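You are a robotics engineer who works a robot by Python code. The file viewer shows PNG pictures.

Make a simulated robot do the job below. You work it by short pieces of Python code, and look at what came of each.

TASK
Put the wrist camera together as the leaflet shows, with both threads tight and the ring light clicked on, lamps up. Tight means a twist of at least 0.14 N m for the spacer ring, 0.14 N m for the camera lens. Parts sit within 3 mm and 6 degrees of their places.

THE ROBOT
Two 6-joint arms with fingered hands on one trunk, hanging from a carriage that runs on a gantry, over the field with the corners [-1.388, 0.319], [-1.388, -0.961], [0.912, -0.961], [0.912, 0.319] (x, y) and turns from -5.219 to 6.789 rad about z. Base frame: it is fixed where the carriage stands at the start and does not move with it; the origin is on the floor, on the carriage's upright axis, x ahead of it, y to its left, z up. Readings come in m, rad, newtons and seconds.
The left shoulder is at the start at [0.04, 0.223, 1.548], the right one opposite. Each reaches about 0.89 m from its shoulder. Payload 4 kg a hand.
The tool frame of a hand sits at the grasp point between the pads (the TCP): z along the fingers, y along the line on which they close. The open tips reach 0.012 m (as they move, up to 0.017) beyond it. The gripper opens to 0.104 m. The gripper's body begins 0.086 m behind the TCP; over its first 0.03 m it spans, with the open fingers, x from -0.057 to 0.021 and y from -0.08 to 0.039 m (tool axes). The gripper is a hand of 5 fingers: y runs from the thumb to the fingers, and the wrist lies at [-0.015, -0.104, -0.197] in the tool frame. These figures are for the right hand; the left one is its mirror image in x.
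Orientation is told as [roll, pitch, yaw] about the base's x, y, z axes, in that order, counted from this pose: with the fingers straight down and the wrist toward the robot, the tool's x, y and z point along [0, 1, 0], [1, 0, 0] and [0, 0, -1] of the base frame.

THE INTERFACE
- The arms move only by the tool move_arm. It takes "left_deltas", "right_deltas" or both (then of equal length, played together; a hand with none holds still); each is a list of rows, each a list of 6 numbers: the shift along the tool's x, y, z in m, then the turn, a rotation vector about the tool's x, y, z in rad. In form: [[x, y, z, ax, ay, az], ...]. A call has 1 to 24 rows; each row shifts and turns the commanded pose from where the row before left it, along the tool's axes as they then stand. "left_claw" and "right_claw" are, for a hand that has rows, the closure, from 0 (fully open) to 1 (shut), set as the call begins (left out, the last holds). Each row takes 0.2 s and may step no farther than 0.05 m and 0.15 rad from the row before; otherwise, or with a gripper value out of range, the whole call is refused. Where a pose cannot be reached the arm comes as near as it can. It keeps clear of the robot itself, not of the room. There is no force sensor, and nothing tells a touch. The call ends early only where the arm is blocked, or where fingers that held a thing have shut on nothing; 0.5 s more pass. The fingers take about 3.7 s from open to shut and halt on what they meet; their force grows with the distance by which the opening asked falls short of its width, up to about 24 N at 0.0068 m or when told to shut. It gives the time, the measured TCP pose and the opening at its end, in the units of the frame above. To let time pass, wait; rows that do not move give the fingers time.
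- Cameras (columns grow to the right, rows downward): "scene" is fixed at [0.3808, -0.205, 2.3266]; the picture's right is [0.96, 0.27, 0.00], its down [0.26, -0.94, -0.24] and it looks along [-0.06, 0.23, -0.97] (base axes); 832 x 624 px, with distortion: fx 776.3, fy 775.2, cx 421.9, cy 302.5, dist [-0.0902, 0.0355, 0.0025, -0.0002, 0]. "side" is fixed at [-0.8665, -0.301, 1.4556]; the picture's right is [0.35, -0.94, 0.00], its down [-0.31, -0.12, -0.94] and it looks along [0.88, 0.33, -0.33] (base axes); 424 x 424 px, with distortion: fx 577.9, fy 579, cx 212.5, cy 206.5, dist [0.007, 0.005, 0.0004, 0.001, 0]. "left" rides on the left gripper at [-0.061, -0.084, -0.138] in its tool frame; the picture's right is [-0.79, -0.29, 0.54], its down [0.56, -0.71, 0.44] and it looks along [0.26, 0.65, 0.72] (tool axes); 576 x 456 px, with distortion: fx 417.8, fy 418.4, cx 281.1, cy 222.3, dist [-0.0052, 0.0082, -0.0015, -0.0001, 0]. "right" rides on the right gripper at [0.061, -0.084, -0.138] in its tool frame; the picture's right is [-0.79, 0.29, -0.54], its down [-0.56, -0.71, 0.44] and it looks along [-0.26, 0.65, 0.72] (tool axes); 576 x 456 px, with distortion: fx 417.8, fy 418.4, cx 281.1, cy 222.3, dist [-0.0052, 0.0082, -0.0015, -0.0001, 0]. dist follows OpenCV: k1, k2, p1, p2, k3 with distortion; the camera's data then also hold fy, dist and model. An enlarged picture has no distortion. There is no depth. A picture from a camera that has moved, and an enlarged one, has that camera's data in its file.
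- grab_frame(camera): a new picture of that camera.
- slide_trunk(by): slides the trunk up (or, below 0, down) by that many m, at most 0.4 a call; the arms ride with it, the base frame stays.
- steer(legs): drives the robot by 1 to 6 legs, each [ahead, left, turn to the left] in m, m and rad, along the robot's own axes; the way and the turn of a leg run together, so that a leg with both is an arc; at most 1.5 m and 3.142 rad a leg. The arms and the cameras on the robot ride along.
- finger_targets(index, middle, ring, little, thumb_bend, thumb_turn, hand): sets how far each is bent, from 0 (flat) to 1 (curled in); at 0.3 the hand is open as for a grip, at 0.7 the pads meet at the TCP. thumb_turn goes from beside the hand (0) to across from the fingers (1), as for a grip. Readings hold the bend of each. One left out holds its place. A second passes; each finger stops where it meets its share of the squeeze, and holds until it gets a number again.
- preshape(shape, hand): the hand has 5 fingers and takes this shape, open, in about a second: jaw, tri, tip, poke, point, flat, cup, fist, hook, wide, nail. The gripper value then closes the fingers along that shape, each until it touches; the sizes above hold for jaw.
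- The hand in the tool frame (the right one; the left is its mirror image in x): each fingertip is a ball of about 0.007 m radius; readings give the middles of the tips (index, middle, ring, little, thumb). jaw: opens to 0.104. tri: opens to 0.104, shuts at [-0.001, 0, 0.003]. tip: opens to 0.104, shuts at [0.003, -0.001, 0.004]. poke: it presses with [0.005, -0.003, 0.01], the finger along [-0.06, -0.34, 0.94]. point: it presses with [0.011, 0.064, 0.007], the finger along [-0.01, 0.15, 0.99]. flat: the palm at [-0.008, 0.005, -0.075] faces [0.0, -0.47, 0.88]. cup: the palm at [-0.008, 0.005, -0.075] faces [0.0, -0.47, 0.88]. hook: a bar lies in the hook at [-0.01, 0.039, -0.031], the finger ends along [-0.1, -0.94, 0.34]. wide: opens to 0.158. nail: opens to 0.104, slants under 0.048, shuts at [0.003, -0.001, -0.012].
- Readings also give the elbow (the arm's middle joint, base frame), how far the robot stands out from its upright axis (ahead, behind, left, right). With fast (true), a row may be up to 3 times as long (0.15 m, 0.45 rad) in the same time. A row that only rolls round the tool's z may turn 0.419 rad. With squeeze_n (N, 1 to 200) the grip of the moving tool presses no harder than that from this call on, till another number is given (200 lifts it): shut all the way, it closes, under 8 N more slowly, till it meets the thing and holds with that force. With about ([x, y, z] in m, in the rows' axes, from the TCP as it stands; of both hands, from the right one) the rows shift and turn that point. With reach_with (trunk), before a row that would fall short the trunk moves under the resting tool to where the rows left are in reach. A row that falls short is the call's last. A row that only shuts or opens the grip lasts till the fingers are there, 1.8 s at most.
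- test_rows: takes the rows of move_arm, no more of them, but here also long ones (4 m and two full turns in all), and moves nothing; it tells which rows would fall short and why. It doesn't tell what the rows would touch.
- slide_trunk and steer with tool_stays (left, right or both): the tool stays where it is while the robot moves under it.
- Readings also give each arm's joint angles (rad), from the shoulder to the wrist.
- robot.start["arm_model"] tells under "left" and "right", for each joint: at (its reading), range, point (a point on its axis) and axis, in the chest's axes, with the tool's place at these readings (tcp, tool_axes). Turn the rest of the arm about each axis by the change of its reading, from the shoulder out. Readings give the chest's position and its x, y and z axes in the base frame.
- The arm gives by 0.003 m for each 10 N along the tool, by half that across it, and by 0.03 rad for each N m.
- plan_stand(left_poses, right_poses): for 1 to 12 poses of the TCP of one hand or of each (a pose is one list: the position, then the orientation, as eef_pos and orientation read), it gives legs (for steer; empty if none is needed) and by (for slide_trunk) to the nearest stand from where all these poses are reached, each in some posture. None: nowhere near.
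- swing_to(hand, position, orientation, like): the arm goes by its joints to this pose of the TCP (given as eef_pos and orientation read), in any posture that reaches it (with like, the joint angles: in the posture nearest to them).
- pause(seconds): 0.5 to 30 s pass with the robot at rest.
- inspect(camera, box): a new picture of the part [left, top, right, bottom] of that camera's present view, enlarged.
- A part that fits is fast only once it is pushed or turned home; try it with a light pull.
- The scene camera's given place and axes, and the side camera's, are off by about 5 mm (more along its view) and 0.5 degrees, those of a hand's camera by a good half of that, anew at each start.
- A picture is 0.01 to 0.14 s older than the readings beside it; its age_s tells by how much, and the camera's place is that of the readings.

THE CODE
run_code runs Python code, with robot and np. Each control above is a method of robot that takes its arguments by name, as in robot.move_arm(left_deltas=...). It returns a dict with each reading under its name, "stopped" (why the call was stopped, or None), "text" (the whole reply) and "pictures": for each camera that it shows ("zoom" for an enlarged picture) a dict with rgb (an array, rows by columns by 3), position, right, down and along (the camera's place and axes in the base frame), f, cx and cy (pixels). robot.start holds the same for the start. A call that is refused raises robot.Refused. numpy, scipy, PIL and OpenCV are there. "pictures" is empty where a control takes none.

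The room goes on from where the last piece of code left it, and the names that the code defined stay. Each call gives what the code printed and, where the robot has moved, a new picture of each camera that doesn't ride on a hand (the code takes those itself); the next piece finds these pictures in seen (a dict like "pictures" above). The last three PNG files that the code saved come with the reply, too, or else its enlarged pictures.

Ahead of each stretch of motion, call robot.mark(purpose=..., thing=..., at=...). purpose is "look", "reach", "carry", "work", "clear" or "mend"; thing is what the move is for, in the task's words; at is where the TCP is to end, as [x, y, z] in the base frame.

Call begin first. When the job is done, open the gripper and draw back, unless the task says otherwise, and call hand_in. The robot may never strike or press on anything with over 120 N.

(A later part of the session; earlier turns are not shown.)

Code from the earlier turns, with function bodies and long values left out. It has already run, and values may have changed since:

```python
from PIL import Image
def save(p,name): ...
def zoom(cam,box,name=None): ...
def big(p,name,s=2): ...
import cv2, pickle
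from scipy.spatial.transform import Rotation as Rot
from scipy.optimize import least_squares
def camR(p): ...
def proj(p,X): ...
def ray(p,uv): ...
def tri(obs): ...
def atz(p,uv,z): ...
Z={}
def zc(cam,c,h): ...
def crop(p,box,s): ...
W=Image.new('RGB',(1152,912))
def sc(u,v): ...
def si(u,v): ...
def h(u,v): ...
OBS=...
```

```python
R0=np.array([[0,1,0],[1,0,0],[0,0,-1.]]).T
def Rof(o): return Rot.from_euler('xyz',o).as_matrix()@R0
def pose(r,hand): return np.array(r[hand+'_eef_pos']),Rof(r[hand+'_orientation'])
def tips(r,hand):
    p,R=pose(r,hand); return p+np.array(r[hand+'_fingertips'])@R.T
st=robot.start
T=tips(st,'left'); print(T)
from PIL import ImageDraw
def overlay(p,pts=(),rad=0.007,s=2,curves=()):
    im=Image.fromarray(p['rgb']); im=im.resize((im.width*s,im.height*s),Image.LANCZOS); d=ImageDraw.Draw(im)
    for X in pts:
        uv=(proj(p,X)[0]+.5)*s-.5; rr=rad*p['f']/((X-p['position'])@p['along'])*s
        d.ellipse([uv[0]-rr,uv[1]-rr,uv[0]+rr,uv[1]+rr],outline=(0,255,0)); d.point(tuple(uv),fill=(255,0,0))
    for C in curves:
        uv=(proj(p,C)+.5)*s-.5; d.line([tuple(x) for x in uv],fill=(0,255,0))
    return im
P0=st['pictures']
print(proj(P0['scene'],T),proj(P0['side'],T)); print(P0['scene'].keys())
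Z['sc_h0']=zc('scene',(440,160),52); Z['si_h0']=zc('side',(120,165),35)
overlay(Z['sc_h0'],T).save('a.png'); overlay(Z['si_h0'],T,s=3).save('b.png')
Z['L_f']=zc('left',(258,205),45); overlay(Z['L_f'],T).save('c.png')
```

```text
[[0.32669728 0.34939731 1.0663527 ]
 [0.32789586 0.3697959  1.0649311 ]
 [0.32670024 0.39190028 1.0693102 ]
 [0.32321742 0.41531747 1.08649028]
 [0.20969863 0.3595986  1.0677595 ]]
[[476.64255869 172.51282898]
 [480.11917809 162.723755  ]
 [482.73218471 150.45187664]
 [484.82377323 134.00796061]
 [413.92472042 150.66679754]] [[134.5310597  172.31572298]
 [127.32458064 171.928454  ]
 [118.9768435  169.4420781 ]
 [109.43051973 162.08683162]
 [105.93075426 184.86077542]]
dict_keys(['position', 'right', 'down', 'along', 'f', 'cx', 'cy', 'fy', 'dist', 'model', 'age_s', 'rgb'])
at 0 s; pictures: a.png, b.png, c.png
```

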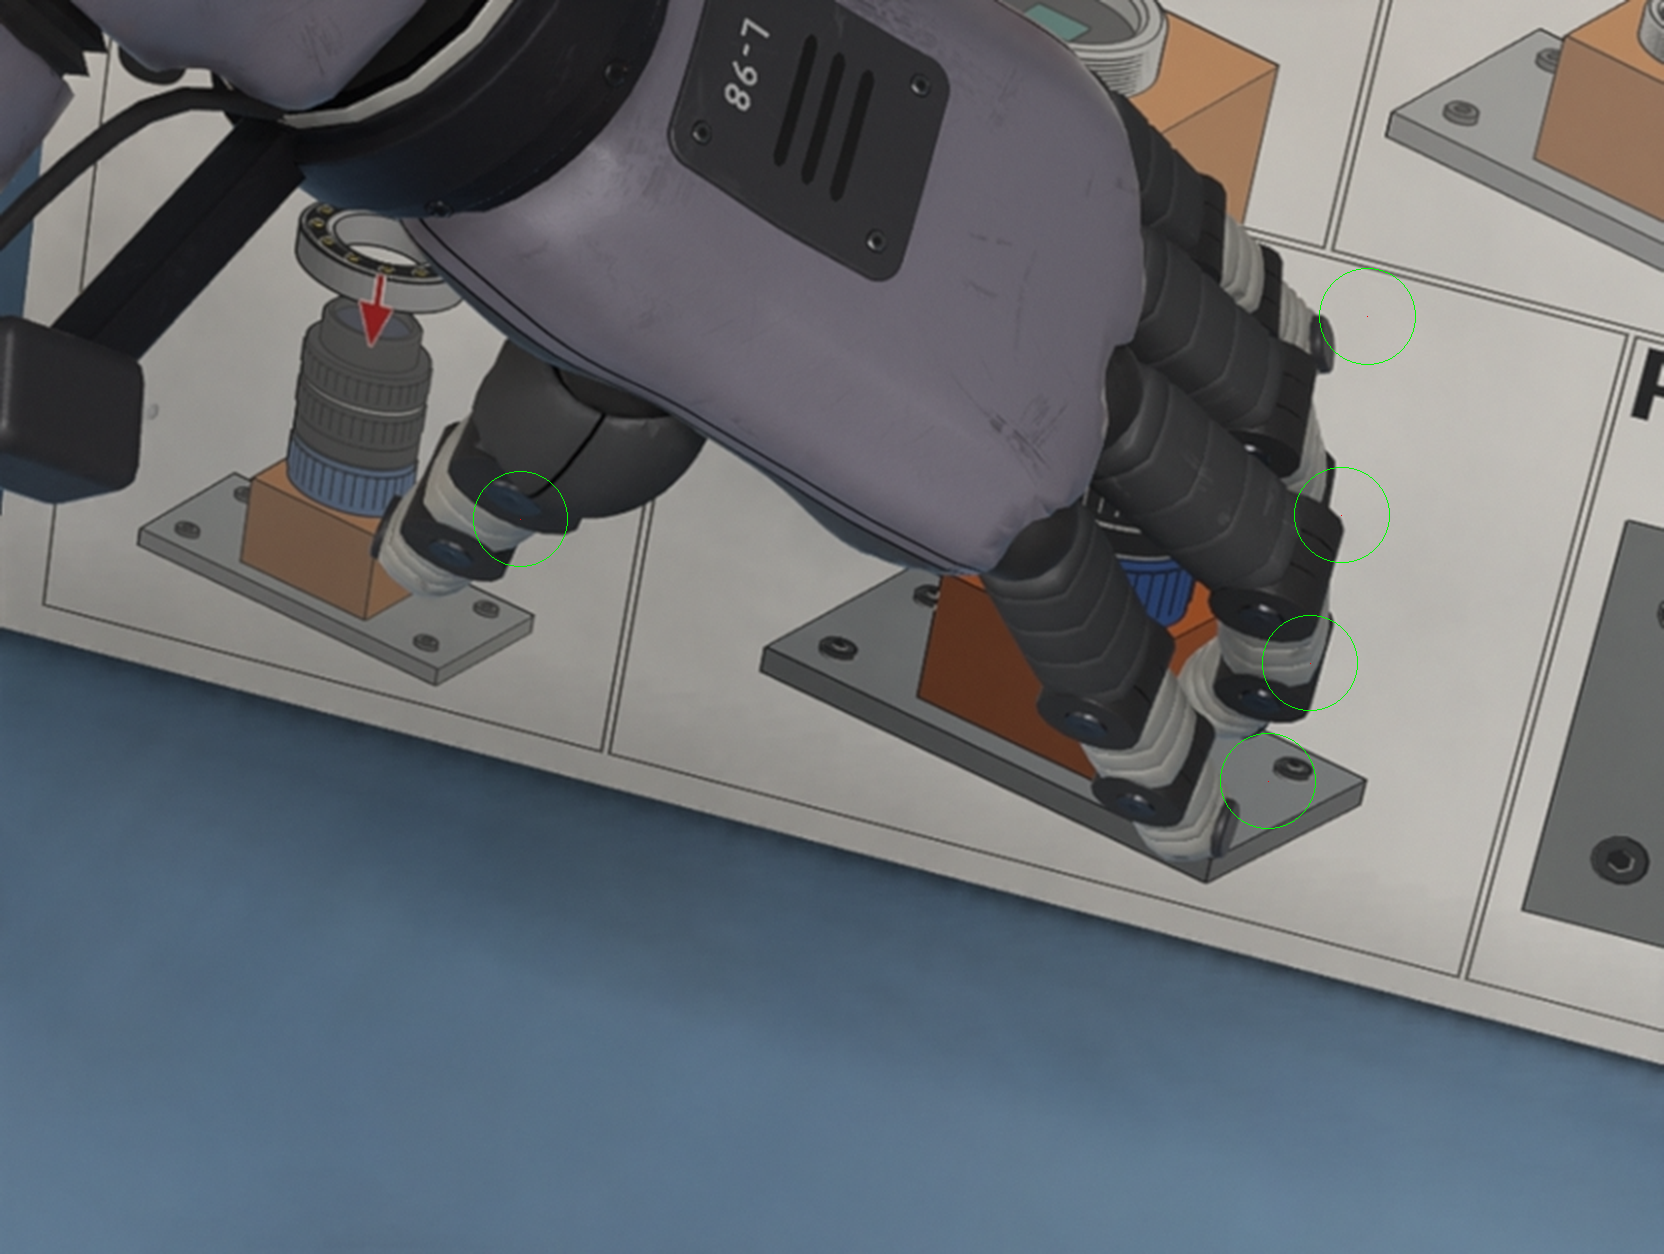

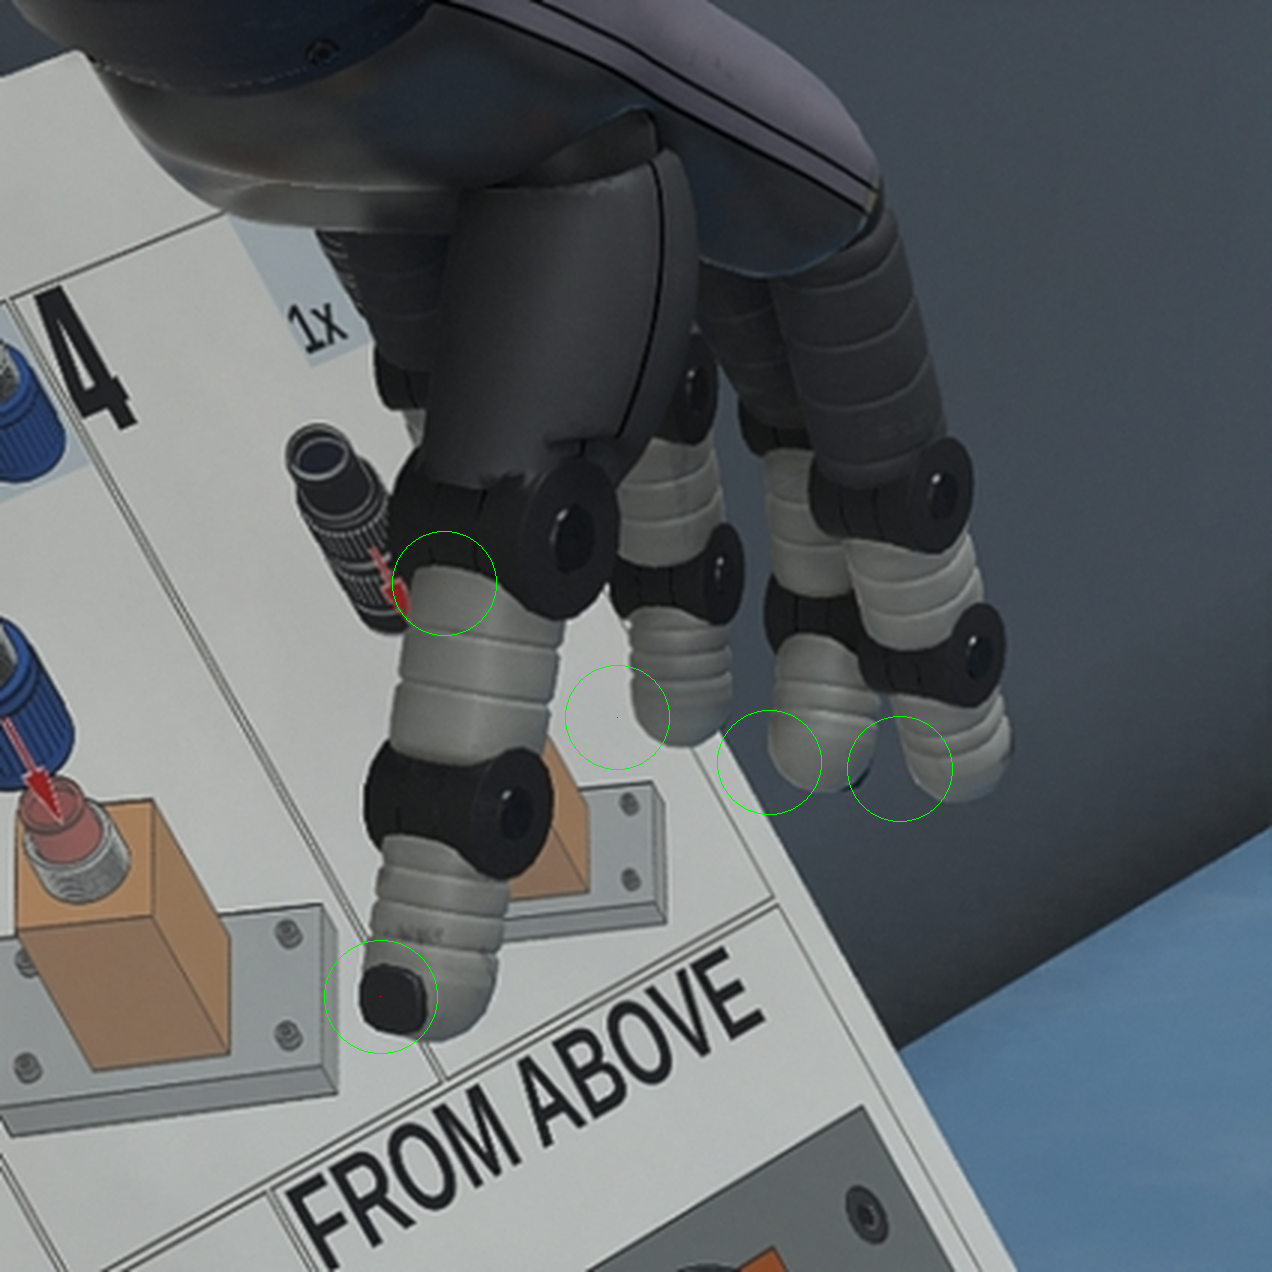

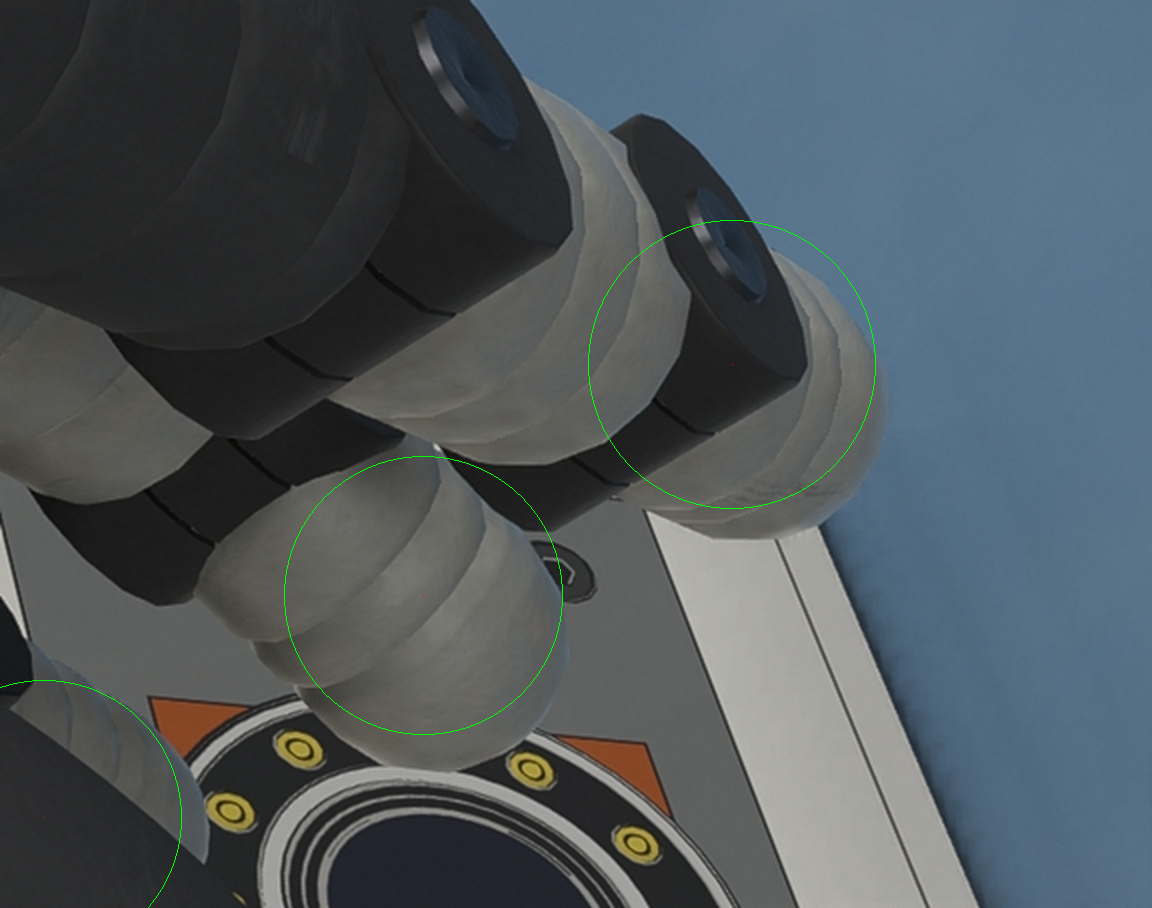

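```python
def us(u,v,s): return ((u+.5)/s-.5,(v+.5)/s-.5)
CAMS=['scene','side','left']
COR={c:np.zeros(6) for c in CAMS}
def camof(k): return {'sc':'scene','si':'side'}.get(k[:2],'left')
def corr(p,c,extra=None):
    q=dict(p); M=camR(p); v=c if extra is None else c+extra
    q['position']=np.array(p['position'])+M.T@v[:3]
    M2=(M.T@Rot.from_rotvec(v[3:]).as_matrix()).T
    q['right'],q['down'],q['along']=M2; return q
VIEW={}
def vid(k): return tuple(np.round(Z[k]['position'],4))
def C(k): return corr(Z[k],COR[camof(k)],VIEW.get(vid(k)))
KN=[('sc_h0',us(430,548,2),T[4],1.0),('sc_h0',us(1183,810,2),T[0],1.0),('sc_h0',us(1228,690,2),T[1],1.0),
    ('si_h0',us(435,980,3),T[4],.8),('si_h0',us(957,748,3),T[0],.8),('si_h0',us(825,741,3),T[1],.8),('si_h0',us(682,697,3),T[2],.8),
    ('L_f',us(745,395,2),T[0],.6),('L_f',us(428,630,2),T[1],.6)]
SAMEZ=[['s1','s2','s3','s4']]
def BA(verbose=True):
    names=list(OBS); X0=[tri([(C(a),b) for a,b in OBS[n]])[0] for n in names]
    views=sorted({vid(a) for n in names for a,b in OBS[n] if camof(a)=='left'})
    x0=np.r_[np.concatenate([COR[c] for c in CAMS]),np.zeros(6*len(views)),np.concatenate(X0)]
    nc=6*len(CAMS); nv=6*len(views)
    def un(x): return {c:x[6*i:6*i+6] for i,c in enumerate(CAMS)},{v:x[nc+6*i:nc+6*i+6] for i,v in enumerate(views)},dict(zip(names,x[nc+nv:].reshape(-1,3)))
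    def res(x,show=False):
        cs,vs,Xs=un(x); out=[]; cache={}
        def g(a):
            if a not in cache: cache[a]=corr(Z[a],cs[camof(a)],vs.get(vid(a)))
            return cache[a]
        for n in names:
            for a,uv in OBS[n]:
                q=g(a); d=(Xs[n]-q['position'])@q['along']; e=(proj(q,Xs[n])[0]-uv)*d/q['f']*1000
                out+=list(e/(0.15 if camof(a)=='left' else 0.25))
                if show and np.abs(e).max()>0.4: print('  ',n,a,e.round(2))
        for a,uv,X,sg in KN:
            q=corr(Z[a],cs[camof(a)]); d=(X-q['position'])@q['along']; e=(proj(q,X)[0]-uv)*d/q['f']*1000; out+=list(e/sg)
            if show: print('  kn',a,e.round(2))
        for c in CAMS:
            k=1 if c!='left' else .6
            out+=list(cs[c]/(k*np.array([.004,.004,.008,.007,.007,.007])))
        for v in views: out+=list(vs[v]/np.array([.0005]*3+[.0012]*3))
        for grp in SAMEZ:
            zs=np.array([Xs[n][2] for n in grp]); out+=list((zs-zs.mean())/.0001)
        return np.array(out)
    s=least_squares(res,x0,x_scale=0.001)
    cs,vs,Xs=un(s.x); COR.update(cs); VIEW.update(vs)
    if verbose:
        res(s.x,True); cov=np.linalg.inv(s.jac.T@s.jac); sd=np.sqrt(np.diag(cov))[nc+nv:].reshape(-1,3)
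        for c in CAMS: print(c,(cs[c]*1000).round(1))
        for n,e in zip(names,sd): print(n,Xs[n].round(4),(e*1000).round(1))
    return Xs
LM=BA()
leds_sc=[sc(*x) for x in [(197,601),(280,594),(356,627),(403,691),(411,770),(376,842),(308,888),(225,895),(148,862),(100,797),(93,718),(129,647)]]
for uv in leds_sc:
    X=atz(C('sc_ring'),uv,LM['ring'][2]+.001); print(X.round(4),(proj(C('L_ring'),X)[0]+[0,456]).round(),((proj(C('si_ring'),X)[0]-62)*2+[0,600]).round())
```

```text
kn sc_h0 [ 0.42 -0.18]
  kn sc_h0 [-0.13  0.16]
  kn sc_h0 [-0.58  0.46]
  kn si_h0 [ 0.43 -0.34]
  kn si_h0 [0.03 0.14]
  kn si_h0 [0.18 0.13]
  kn si_h0 [-0.97 -0.01]
  kn L_f [-0.41  0.13]
  kn L_f [ 0.31 -0.34]
scene [ 1.6 -0.1  4.8  3.6  8.5 -0.9]
side [-0.4 -1.1  0.2 -2.8 -5.1  0.2]
left [-0.4 -1.3 -4.1  0.3  0.9  1. ]
red [0.4767 0.2132 0.8621] [1.1 0.9 1.2]
blue [0.0992 0.2041 0.8798] [1.1 1.  1. ]
ring [0.208  0.2885 0.8629] [0.8 0.8 1. ]
lens [0.2626 0.0776 0.9054] [1.  1.2 1.1]
neck [0.3121 0.178  0.9061] [0.8 0.9 1. ]
s1 [0.2642 0.2    0.8596] [0.9 0.9 1.1]
s2 [0.2642 0.156  0.8596] [0.9 1.  1.1]
s3 [0.3602 0.1558 0.8596] [1.  1.  1.1]
s4 [0.3604 0.1999 0.8596] [0.9 0.9 1.1]
[0.1943 0.3073 0.8639] [527. 959.] [157. 877.]
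[0.2055 0.3115 0.8639] [418. 868.] [167. 844.]
[0.2174 0.3096 0.8639] [361. 753.] [212. 817.]
[0.2266 0.302  0.8639] [368. 646.] [278. 801.]
[0.2309 0.2908 0.8639] [433. 566.] [350. 801.]
[0.2291 0.2789 0.8639] [542. 535.] [409. 817.]
[0.2216 0.2696 0.8639] [672. 561.] [439. 844.]
[0.2104 0.2654 0.8639] [789. 642.] [431. 876.]
[0.1984 0.2673 0.8639] [863. 761.] [388. 905.]
[0.1891 0.2749 0.8639] [864. 884.] [319. 922.]
[0.1848 0.2861 0.8639] [790. 973.] [245. 922.]
[0.1868 0.2979 0.8639] [665. 998.] [186. 905.]
at 0 s; pictures: none, as the robot has not moved
```

```python
for i,(a,b) in {1:((423.5,870),(165,843)),2:((366,755.5),(210,816)),3:((372,646.5),(278,800)),4:((437,567.5),(349,800)),5:((547,536),(409,815))}.items():
    OBS['led%d'%i]=[('sc_ring',leds_sc[i]),('L_ring',(a[0],a[1]-456)),('si_ring',si(*b))]
SAMEZ.append(['led%d'%i for i in range(1,6)])
LM=BA()
def circ(c,r,z=None,n=72):
    t=np.linspace(0,2*np.pi,n+1); return np.c_[c[0]+r*np.cos(t),c[1]+r*np.sin(t),np.full(n+1,c[2] if z is None else z)]
def rad(k,c,wpx):
    q=C(k); return wpx/2*((c-q['position'])@q['along'])/q['f']
def zfront(k,c,r,v):
    q=C(k); zs=np.linspace(c[2]-.08,c[2]+.01,901); vs=np.array([proj(q,circ(c,r,z))[:,1].max() for z in zs]); return zs[np.argmin(abs(vs-v))]
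for n,k,w,v in [('red','si_red',126,353),('blue','si_blue',224,305),('blue','si_blue',292,331),('blue','si_blue',292,456),('blue','si_blue',299,456),('ring','si_ring',358,1020),('ring','si_ring',212,1020),('lens','si_lens',212,859),('lens','si_lens',266,1107),('lens','si_lens',276,1107),('neck','si_red',195,490),('neck','si_red',145,490)]:
    r=rad(k,LM[n],w/2); print(n,'dia',round(2*r,4),'z',zfront(k,LM[n],r,si(0,v)[1]).round(4),'top',LM[n][2].round(4))
AM=st['arm_model']
def fk(q,hand='left'):
    m=AM[hand]; Rm=np.eye(3); t=np.zeros(3); pts=[]
    for i in range(7):
        a=np.array(m['axis'][i]); p=np.array(m['point'][i]); pts.append(Rm@p+t)
        if np.linalg.norm(a)<.5: continue
        Ri=Rot.from_rotvec(a/np.linalg.norm(a)*(q[i]-m['at'][i])).as_matrix()
        t=Rm@(p-Ri@p)+t; Rm=Rm@Ri
    return Rm@np.array(m['tcp'])+t, Rm@np.array(m['tool_axes']).T, np.array(pts)
IDX=[0,1,3,4,5,6]
def ik(p,R,q0,chest=np.array([0,0,1.548]),hand='left'):
    rg=np.array(AM[hand]['range'])[IDX]
    def full(x): q=np.zeros(7); q[IDX]=x; return q
    def f(x):
        a,B,_=fk(full(x),hand); return np.r_[a+chest-p,0.3*Rot.from_matrix(B@R.T).as_rotvec()]
    s=least_squares(f,np.clip(np.array(q0)[IDX],rg[:,0]+1e-4,rg[:,1]-1e-4),bounds=(rg[:,0],rg[:,1])); return full(s.x),np.linalg.norm(s.fun)
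for sg in (1,-1):
    q=np.array(AM['left']['at'])
    for y in range(0,181,15):
        q,e=ik(np.array([.312,.178,.925]),Rof([0,0,np.radians(sg*y)]),q); P=fk(q)[2]+[0,0,1.548]
        print(sg*y,q.round(2),round(e,4),'elbow',P[3].round(2),'wrist',P[5].round(2))
```

```text
kn sc_h0 [ 0.57 -0.12]
  kn sc_h0 [-0.05  0.27]
  kn sc_h0 [-0.48  0.6 ]
  kn si_h0 [ 0.32 -0.45]
  kn si_h0 [0.  0.1]
  kn si_h0 [0.14 0.09]
  kn si_h0 [-1.02 -0.08]
  kn L_f [-0.35  0.17]
  kn L_f [ 0.37 -0.29]
scene [ 2.4  0.4  4.3  3.9  8.  -1.7]
side [-0.4 -0.6  1.4 -2.3 -5.1 -0.7]
left [-0.5 -1.2 -4.   1.2  1.1  1.7]
red [0.4767 0.2132 0.8625] [1.1 0.9 1.1]
blue [0.0991 0.2039 0.8801] [1.1 0.9 1. ]
ring [0.2079 0.2883 0.8632] [0.8 0.7 1. ]
lens [0.2626 0.0775 0.9057] [1.  1.2 1. ]
neck [0.3121 0.178  0.9064] [0.8 0.9 0.9]
s1 [0.2642 0.1999 0.8599] [0.9 0.9 1. ]
s2 [0.2642 0.1559 0.86  ] [0.9 1.  1. ]
s3 [0.3603 0.1558 0.86  ] [1. 1. 1.]
s4 [0.3604 0.2    0.8599] [0.9 0.9 1. ]
led1 [0.2053 0.3114 0.8645] [0.8 0.7 0.9]
led2 [0.2172 0.3095 0.8644] [0.8 0.7 0.9]
led3 [0.2265 0.3019 0.8644] [0.8 0.7 0.9]
led4 [0.2308 0.2907 0.8644] [0.8 0.7 0.9]
led5 [0.229  0.2788 0.8645] [0.8 0.7 0.9]
red dia 0.0239 z 0.8501 top 0.8625
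blue dia 0.0332 z 0.8721 top 0.8801
blue dia 0.0433 z 0.8706 top 0.8801
blue dia 0.0433 z 0.8499 top 0.8801
blue dia 0.0443 z 0.8502 top 0.8801
ring dia 0.0588 z 0.85 top 0.8632
ring dia 0.0348 z 0.8439 top 0.8632
lens dia 0.0338 z 0.8917 top 0.9057
lens dia 0.0425 z 0.8501 top 0.9057
lens dia 0.0441 z 0.8505 top 0.9057
neck dia 0.033 z 0.8979 top 0.9064
neck dia 0.0245 z 0.896 top 0.9064
0 [-0.45 -0.29  0.    1.75 -0.22 -0.65 -0.09] 0.0 elbow [-0.08  0.12  1.24] wrist [0.21 0.19 1.12]
15 [-0.45 -0.35  0.    1.67 -0.58 -0.59  0.39] 0.0 elbow [-0.07  0.1   1.24] wrist [0.21 0.17 1.12]
30 [-0.44 -0.38  0.    1.59 -0.91 -0.63  0.86] 0.0 elbow [-0.07  0.09  1.25] wrist [0.21 0.14 1.12]
45 [-0.4  -0.4   0.    1.51 -1.09 -0.76  1.23] 0.0038 elbow [-0.06  0.09  1.24] wrist [0.23 0.12 1.12]
60 [-0.34 -0.4   0.    1.44 -1.15 -0.92  1.5 ] 0.0129 elbow [-0.04  0.09  1.24] wrist [0.25 0.11 1.12]
75 [-0.26 -0.4   0.    1.37 -1.14 -1.11  1.72] 0.019 elbow [-0.01  0.09  1.23] wrist [0.27 0.1  1.11]
90 [-0.17 -0.4   0.    1.29 -1.09 -1.31  1.92] 0.02 elbow [0.02 0.09 1.23] wrist [0.3  0.09 1.11]
105 [-0.09 -0.4   0.    1.23 -1.01 -1.48  2.12] 0.0155 elbow [0.04 0.09 1.23] wrist [0.33 0.09 1.12]
120 [-0.02 -0.4   0.    1.19 -0.91 -1.64  2.33] 0.0062 elbow [0.06 0.09 1.23] wrist [0.35 0.09 1.12]
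135 [ 0.04 -0.39  0.    1.16 -0.78 -1.76  2.54] 0.0 elbow [0.08 0.09 1.23] wrist [0.38 0.09 1.12]
150 [ 0.09 -0.35  0.    1.15 -0.6  -1.87  2.77] 0.0 elbow [0.1  0.11 1.23] wrist [0.39 0.11 1.12]
165 [ 0.13 -0.3   0.    1.15 -0.4  -1.94  3.  ] 0.0 elbow [0.11 0.12 1.23] wrist [0.41 0.14 1.12]
180 [ 0.06 -0.26  0.    1.34 -0.28 -2.01  3.  ] 0.0615 elbow [0.09 0.13 1.22] wrist [0.39 0.17 1.14]
0 [-0.45 -0.29  0.    1.75 -0.22 -0.65 -0.09] 0.0 elbow [-0.08  0.12  1.24] wrist [0.21 0.19 1.12]
-15 [-0.44 -0.21  0.    1.81  0.07 -0.76 -0.45] 0.0 elbow [-0.07  0.15  1.23] wrist [0.22 0.22 1.12]
-30 [-0.4  -0.13  0.    1.83  0.3  -0.9  -0.73] 0.0 elbow [-0.07  0.18  1.22] wrist [0.23 0.24 1.12]
-45 [-0.36 -0.05  0.    1.82  0.47 -1.05 -0.97] 0.0 elbow [-0.05  0.21  1.22] wrist [0.25 0.26 1.12]
-60 [-0.29  0.    0.    1.79  0.6  -1.2  -1.18] 0.0 elbow [-0.03  0.22  1.21] wrist [0.27 0.28 1.12]
-75 [-0.22  0.03  0.    1.74  0.66 -1.37 -1.39] 0.0 elbow [-0.01  0.23  1.21] wrist [0.3  0.28 1.12]
-90 [-0.14  0.03  0.    1.67  0.67 -1.54 -1.59] 0.0 elbow [0.02 0.23 1.2 ] wrist [0.33 0.28 1.12]
-105 [-0.07  0.    0.    1.59  0.63 -1.69 -1.81] 0.0 elbow [0.05 0.22 1.2 ] wrist [0.35 0.27 1.12]
-120 [ 0.01 -0.04  0.    1.51  0.53 -1.83 -2.03] 0.0 elbow [0.07 0.21 1.2 ] wrist [0.38 0.26 1.12]
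-135 [ 0.07 -0.09  0.    1.42  0.39 -1.93 -2.28] 0.0 elbow [0.09 0.19 1.21] wrist [0.4  0.24 1.12]
-150 [ 0.11 -0.14  0.    1.33  0.21 -1.99 -2.53] 0.0 elbow [0.11 0.17 1.21] wrist [0.41 0.22 1.12]
-165 [ 0.14 -0.2   0.    1.25  0.01 -2.01 -2.79] 0.0 elbow [0.12 0.15 1.22] wrist [0.42 0.19 1.12]
-180 [ 0.16 -0.25  0.    1.16 -0.19 -1.99 -3.  ] 0.0095 elbow [0.12 0.14 1.22] wrist [0.42 0.16 1.12]
at 0 s; pictures: none, as the robot has not moved
```

```python
cmd={'p':np.array(st['left_eef_pos']),'R':Rof([0,0,0])}
def Ry(deg): return Rof([0,0,np.radians(deg)])
def rows_from(poses):
    p,R=cmd['p'].copy(),cmd['R'].copy(); rows=[]
    for p2,R2 in poses:
        rows.append([float(x) for x in np.r_[R.T@(p2-p),Rot.from_matrix(R.T@R2).as_rotvec()]]); p,R=p2,R2
    return rows
LOG=[]
def show(r):
    print('t',r['time_s'],'stopped',r['stopped'],'pos',r['left_eef_pos'],'ori',r['left_orientation'],'w',r['left_grip_width'],'\n bend',r['left_bend'],'tips',r['left_fingertips'],'\n q',r['left_joint angles'],'chest',r['chest position'],'cmd',cmd['p'].round(4),Rot.from_matrix(cmd['R']@R0.T).as_euler('xyz').round(3))
def play(poses,claw=None,quiet=False,**kw):
    global last
    rows=rows_from(poses)
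    if claw is not None: kw['left_claw']=float(claw)
    r=robot.move_arm(left_deltas=rows,**kw); cmd['p'],cmd['R']=np.array(poses[-1][0]),np.array(poses[-1][1]); last=r
    LOG.append((cmd['p'].copy(),cmd['R'].copy(),{k:v for k,v in r.items() if k!='pictures'}))
    if not quiet: show(r)
    if r['stopped']: print(r['text'])
    return r
def ease(t): return 0.5*(t*t*(3-2*t))+0.5*t
def line(p,R,n,ctrl=None,rot=(0,1),start=None):
    p0,Ra=(cmd['p'],cmd['R']) if start is None else start
    p=np.array(p,float); rv=Rot.from_matrix(Ra.T@R).as_rotvec(); out=[]
    pts=[p0]+([np.array(c,float) for c in ctrl] if ctrl else [])+[p]
    for i in range(1,n+1):
        s=ease(i/n); P=[x.copy() for x in pts]
        while len(P)>1: P=[(1-s)*a+s*b for a,b in zip(P[:-1],P[1:])]
        sr=ease(float(np.clip((i/n-rot[0])/(rot[1]-rot[0]),0,1)))
        out.append((P[0],Ra@Rot.from_rotvec(rv*sr).as_matrix()))
    return out
def check(poses):
    rows=np.array(rows_from(poses)); print('max step',np.linalg.norm(rows[:,:3],axis=1).max().round(4),np.linalg.norm(rows[:,3:],axis=1).max().round(3)); print(robot.test_rows(left_deltas=rows.tolist())['text'][:400])
path=line([0.4767,0.2132,0.905],Ry(-60),10,ctrl=[[0.45,0.23,1.02]])
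check(path)
robot.mark(purpose='reach',thing='red filter',at=[0.4767,0.2132,0.863])
r=robot.preshape(shape='tri',hand='left'); show(r)
r=play(path,claw=0.55)
print(r['pictures'].keys())
Z['L1']=robot.grab_frame(camera='left')['pictures']['left']
overlay(C('L1'),tips(r,'left')[[0,1,4]],curves=[circ(LM['red'],.012)]).save('a.png')
```

```text
max step 0.0418 0.13
every row is in reach
left fingertips at the last pose, as now bent (base frame): [[0.496, 0.158, 0.902], [0.515, 0.168, 0.901], [0.533, 0.178, 0.905], [0.552, 0.194, 0.923], [0.447, 0.265, 0.903]]
t 0.9 stopped None pos [0.2685, 0.3603, 1.0692] ori [-0.001, 0.001, 0.0] w 0.1037 
 bend [0.3, 0.3, 0.92, 0.92, 0.3, 0.98] tips [[-0.0108, 0.0581, 0.0027], [0.0096, 0.0593, 0.0041], [0.0264, -0.0076, -0.0511], [0.042, -0.0104, -0.0549], [-0.0006, -0.0589, 0.0014]] 
 q [-0.819, 0.639, 0.0, 2.271, 0.089, -0.789, 0.572] chest [-0.0001, 0.0006, 1.5489] cmd [0.2686 0.3602 1.0691] [0. 0. 0.]
t 3.4 stopped None pos [0.476, 0.2149, 0.9039] ori [-0.003, 0.003, -1.052] w 0.0455 
 bend [0.52, 0.52, 0.95, 0.96, 0.53, 1.0] tips [[-0.0073, 0.0294, 0.0035], [0.0098, 0.0302, 0.0049], [0.0258, -0.0074, -0.0545], [0.0425, -0.0102, -0.0624], [0.0006, -0.0306, 0.003]] 
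 q [0.23, 0.079, 0.0, 1.166, 0.702, -1.145, -1.271] chest [-0.0001, 0.0006, 1.5489] cmd [0.4767 0.2132 0.905 ] [ 0.     0.    -1.047]
dict_keys([])
at 4 s; pictures: scene, side, a.png
```

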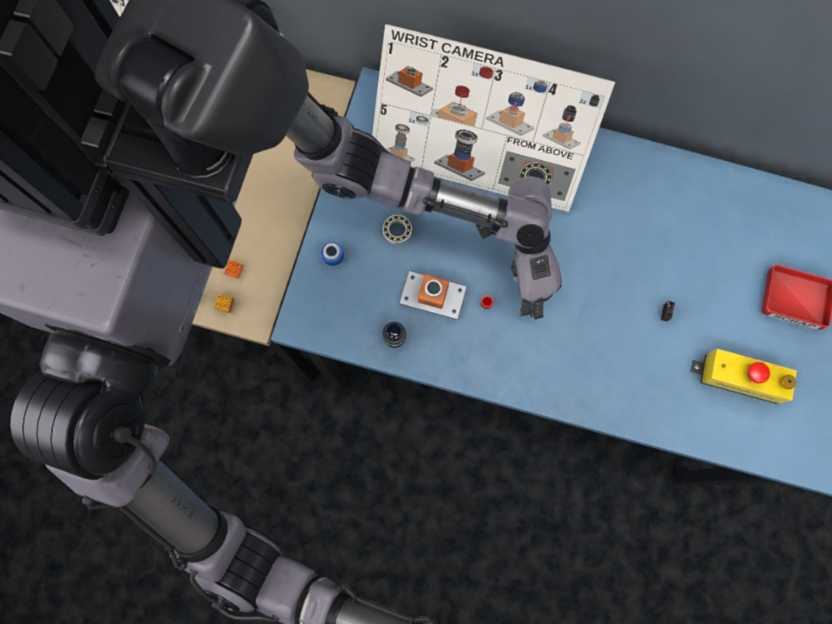

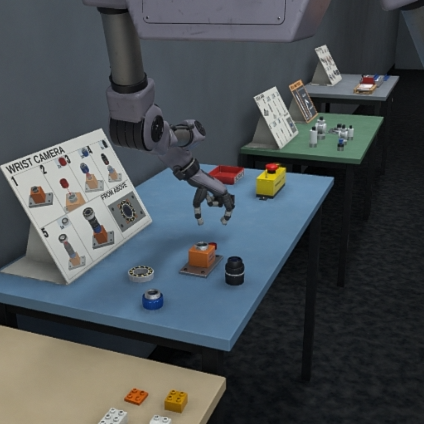

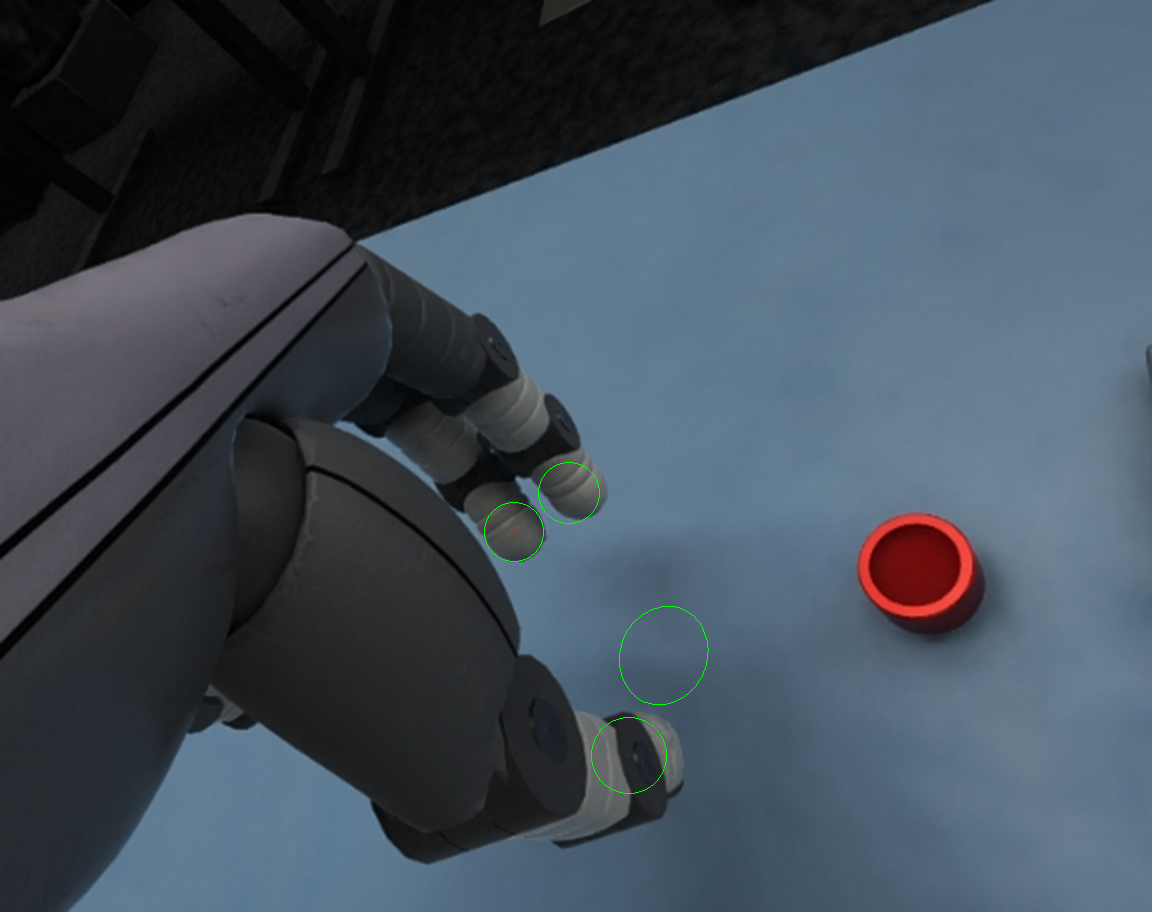

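```python
r1=r
Z['sc_red1']=zc('scene',(487,302),45); Z['si_red1']=zc('side',(212,232),35); Z['L1_red']=zc('left',(460,285),40)
T1=tips(r,'left')
overlay(C('sc_red1'),T1[[0,1,4]],curves=[circ(LM['neck'],.0165)]).save('a.png')
overlay(C('si_red1'),T1[[0,1,4]],s=3,curves=[circ(LM['neck'],.0165)]).save('b.png')
overlay(C('L1_red')).save('c.png')
```

```text
at 4 s; pictures: a.png, b.png, c.png
```

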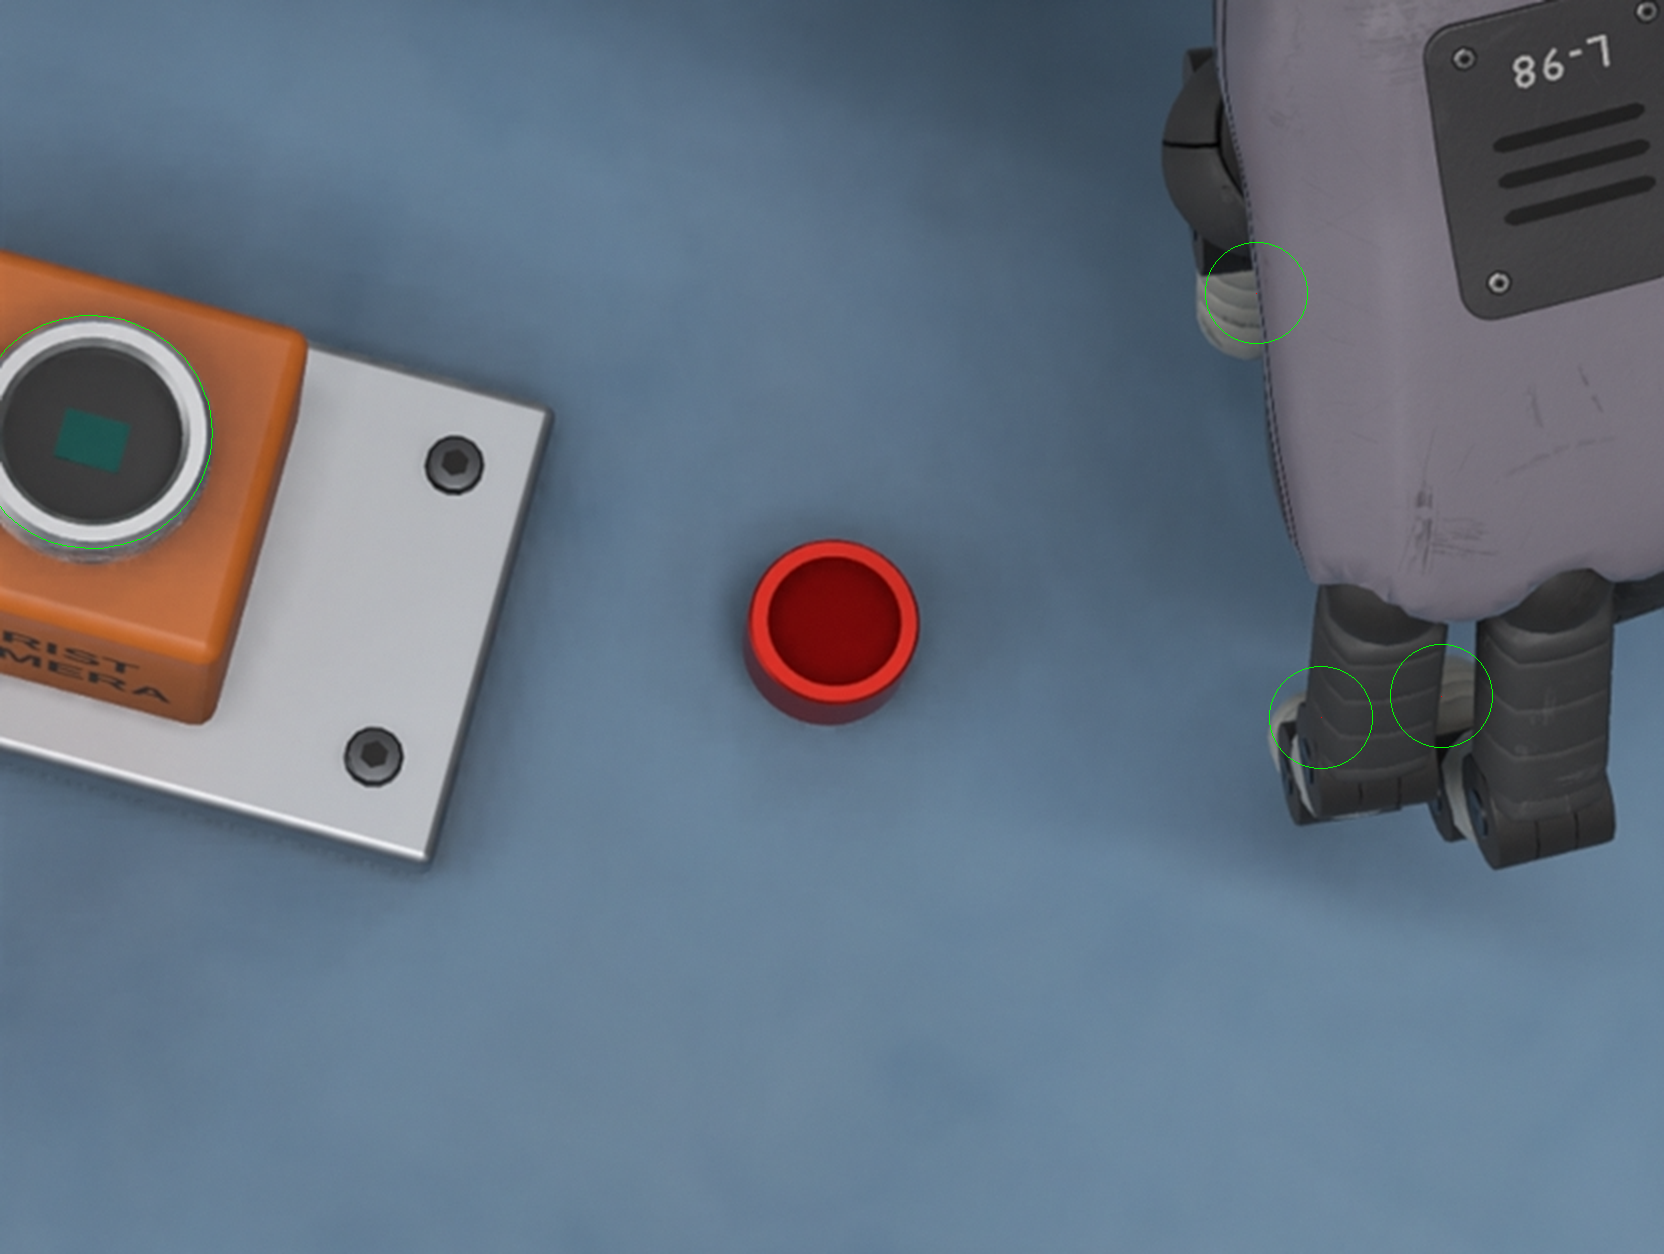

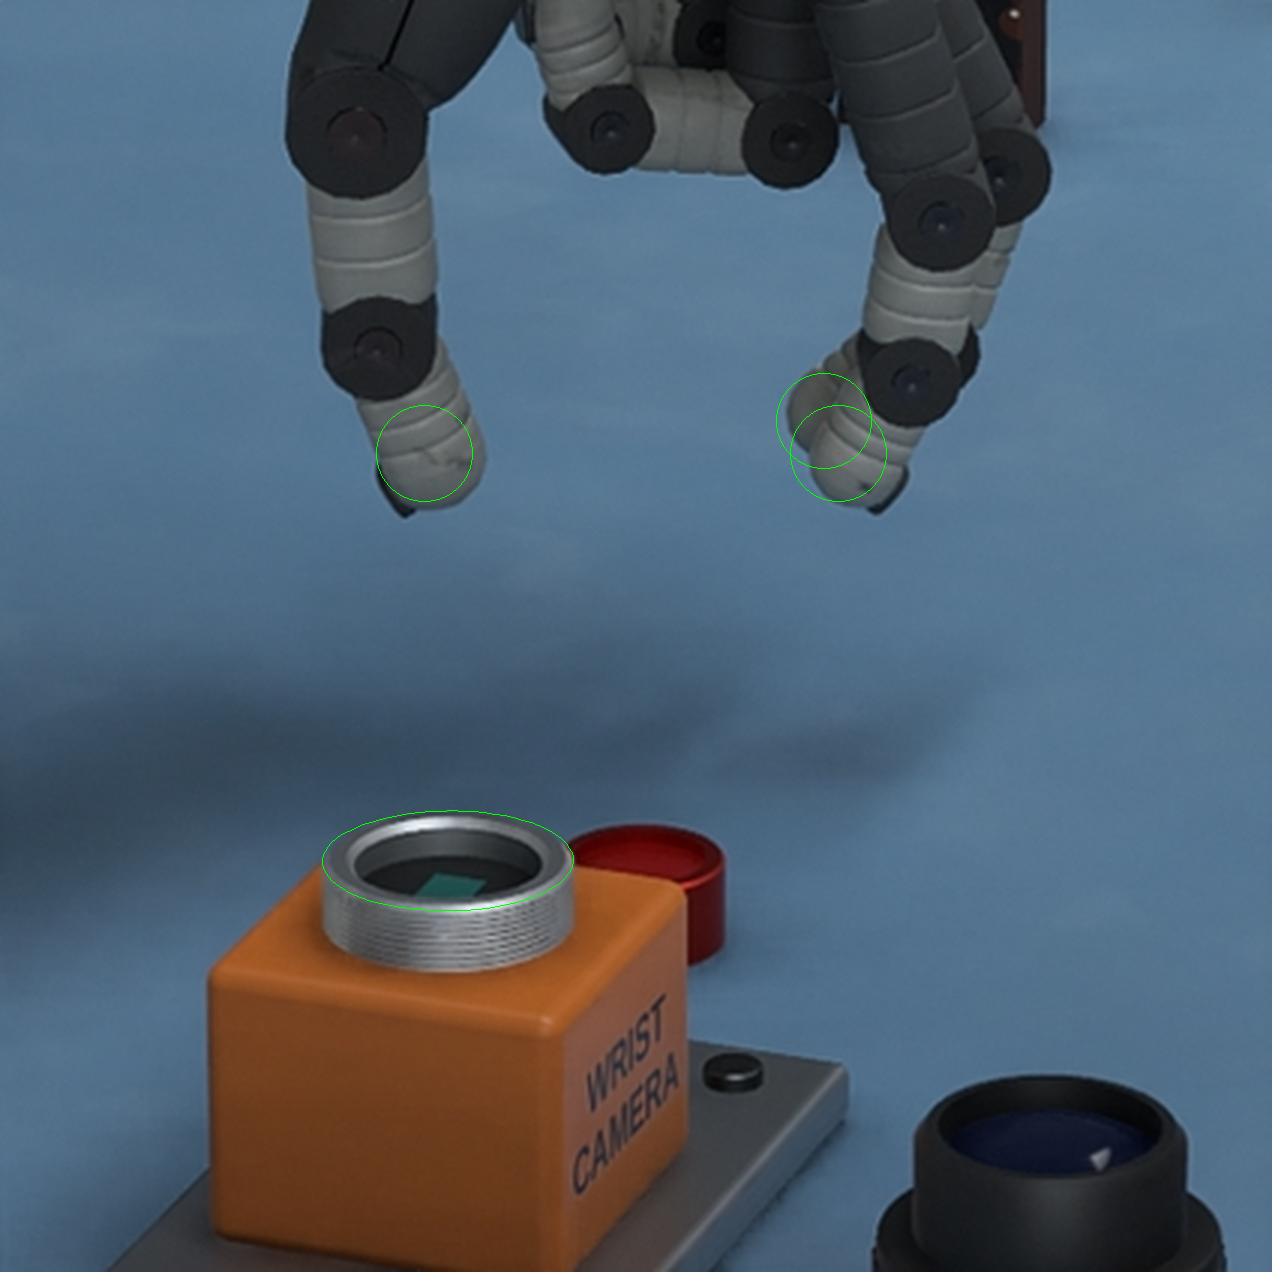

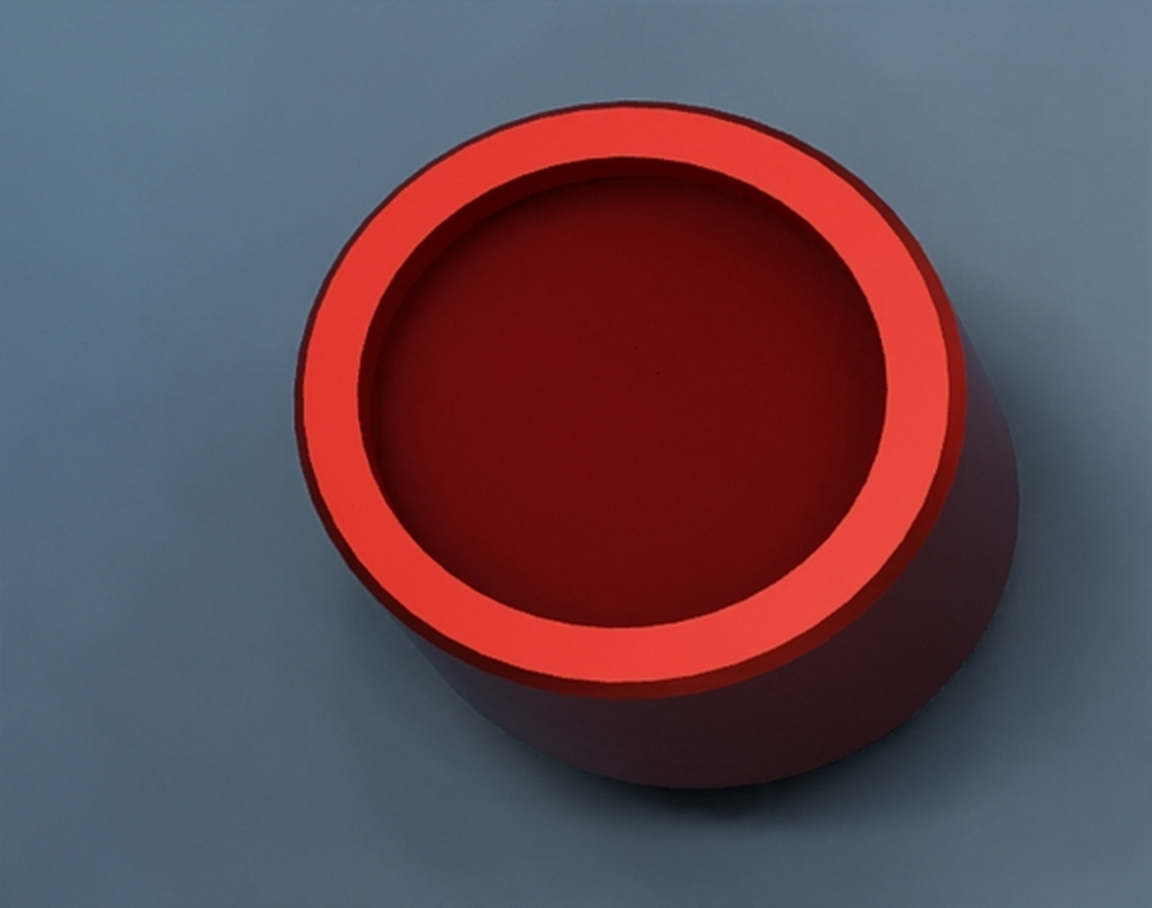

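```python
g=robot.grab_frame(camera='left'); print(g.keys(), g['text'])
def tool_from_cam(p):
    M=camR(p); R=M.T@CAMR; return p['position']-R@CAMP,R
p0,R0_=pose(st,'left'); CAMP=R0_.T@(Z['L0']['position']-p0); CAMR=camR(Z['L0'])@R0_
print(CAMP,CAMR)
def eul(R): return Rot.from_matrix(R@R0.T).as_euler('xyz')
for p in (Z['L1'],Z['L1_red'],g['pictures']['left']):
    a,b=tool_from_cam(p); print(p['position'],a.round(4),eul(b).round(4))
OBS['red1']=[('sc_red1',us(834,621,2)),('L1_red',us(624,393,2)),('si_red1',us(644,856,3))]
LM=BA()
```

```text
dict_keys(['stopped', 'text', 'taken', 'pictures']) taken
[-0.05953679 -0.08523686 -0.13675536] [[-0.78798736 -0.28787772  0.54424474]
 [ 0.55911512 -0.70472392  0.43675449]
 [ 0.2578104   0.64845248  0.71627033]]
[0.382  0.2587 1.0408] [0.4752 0.2147 0.9034] [-0.005   0.0046 -1.0489]
[0.382  0.2587 1.0409] [0.4752 0.2148 0.9035] [-0.0048  0.0047 -1.0485]
[0.382  0.2587 1.0409] [0.4752 0.2148 0.9035] [-0.0048  0.0047 -1.0485]
  kn sc_h0 [0.21 0.05]
  kn sc_h0 [0.19 0.42]
  kn sc_h0 [-0.24  0.66]
  kn si_h0 [ 0.26 -0.34]
  kn si_h0 [ 0.2  -0.13]
  kn si_h0 [ 0.26 -0.1 ]
  kn si_h0 [-1.01 -0.22]
  kn L_f [-0.05  0.09]
  kn L_f [ 0.55 -0.26]
scene [ 2.3  1.5 11.4  5.7  7.9 -0. ]
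side [-1.3 -0.7  8.  -2.7 -5.5  2.3]
left [-1.1 -1.5 -2.4 -0.2  2.7  3.5]
red [0.4752 0.2142 0.8628] [0.8 0.6 1.1]
blue [0.0995 0.2054 0.8807] [0.9 0.7 0.9]
ring [0.2079 0.2893 0.864 ] [0.7 0.6 0.9]
lens [0.2621 0.0794 0.9058] [0.7 0.8 1. ]
neck [0.3115 0.1793 0.9066] [0.6 0.6 0.9]
s1 [0.2638 0.2013 0.8604] [0.7 0.6 1. ]
s2 [0.2637 0.1575 0.8604] [0.7 0.7 1. ]
s3 [0.3593 0.1572 0.8604] [0.7 0.7 1. ]
s4 [0.3596 0.2012 0.8604] [0.6 0.6 1. ]
led1 [0.2054 0.3123 0.8652] [0.7 0.5 0.9]
led2 [0.2172 0.3104 0.8652] [0.7 0.5 0.9]
led3 [0.2265 0.3028 0.8652] [0.7 0.5 0.9]
led4 [0.2307 0.2917 0.8652] [0.6 0.5 0.9]
led5 [0.2288 0.2798 0.8652] [0.7 0.5 0.9]
red1 [0.4165 0.1923 0.8627] [0.7 0.6 1.1]
at 4 s; pictures: none, as the robot has not moved
```

```python
tgt=np.array([0.4172,0.1914,0.8648])-Ry(-60)@np.array([.001,.001,0])
robot.mark(purpose='reach',thing='red filter',at=tgt.round(4).tolist())
path=line(tgt,Ry(-60),6,ctrl=[[tgt[0],tgt[1],0.90]])
r=play(path,claw=0.64)
n_=[1]
def look(c,hs=30,hl=90,cl=None,curves=(),tipsel=(0,1,4),draw=True):
    n_[0]+=1; i=n_[0]; c=np.array(c)
    Z['sc%d'%i]=zc('scene',proj(corr(P0['scene'],COR['scene']),c)[0],45)
    Z['si%d'%i]=zc('side',proj(corr(P0['side'],COR['side']),c)[0],hs)
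    Z['Lw%d'%i]=robot.grab_frame(camera='left')['pictures']['left']
    uv=proj(C('Lw%d'%i),c)[0] if cl is None else cl
    uv=(np.clip(uv[0],hl*576/456,576-hl*576/456),np.clip(uv[1],hl,456-hl))
    Z['L%d'%i]=zc('left',uv,hl)
    Tt=tips(last,'left')[list(tipsel)] if draw and len(tipsel) else ()
    overlay(C('sc%d'%i),Tt,curves=curves).crop((332,227,1332,1027)).save('a.png')
    overlay(C('si%d'%i),Tt,s=2,curves=curves).save('b.png')
    overlay(C('L%d'%i),Tt,curves=curves).save('c.png')
    print('look',i); return i
look(LM['red1'])
```

```text
t 5.4 stopped None pos [0.4147, 0.192, 0.8658] ori [-0.003, 0.004, -1.046] w 0.0362 
 bend [0.56, 0.56, 0.95, 0.96, 0.56, 1.0] tips [[-0.008, 0.0255, 0.0043], [0.0097, 0.0256, 0.0039], [0.0258, -0.0074, -0.0545], [0.0425, -0.0102, -0.0624], [0.0002, -0.0267, 0.0026]] 
 q [0.075, 0.037, 0.0, 1.241, 0.681, -1.066, -1.306] chest [-0.0001, 0.0006, 1.5489] cmd [0.4158 0.1918 0.8648] [ 0.     0.    -1.047]
look 2
at 5 s; pictures: scene, side, a.png, b.png, c.png
```

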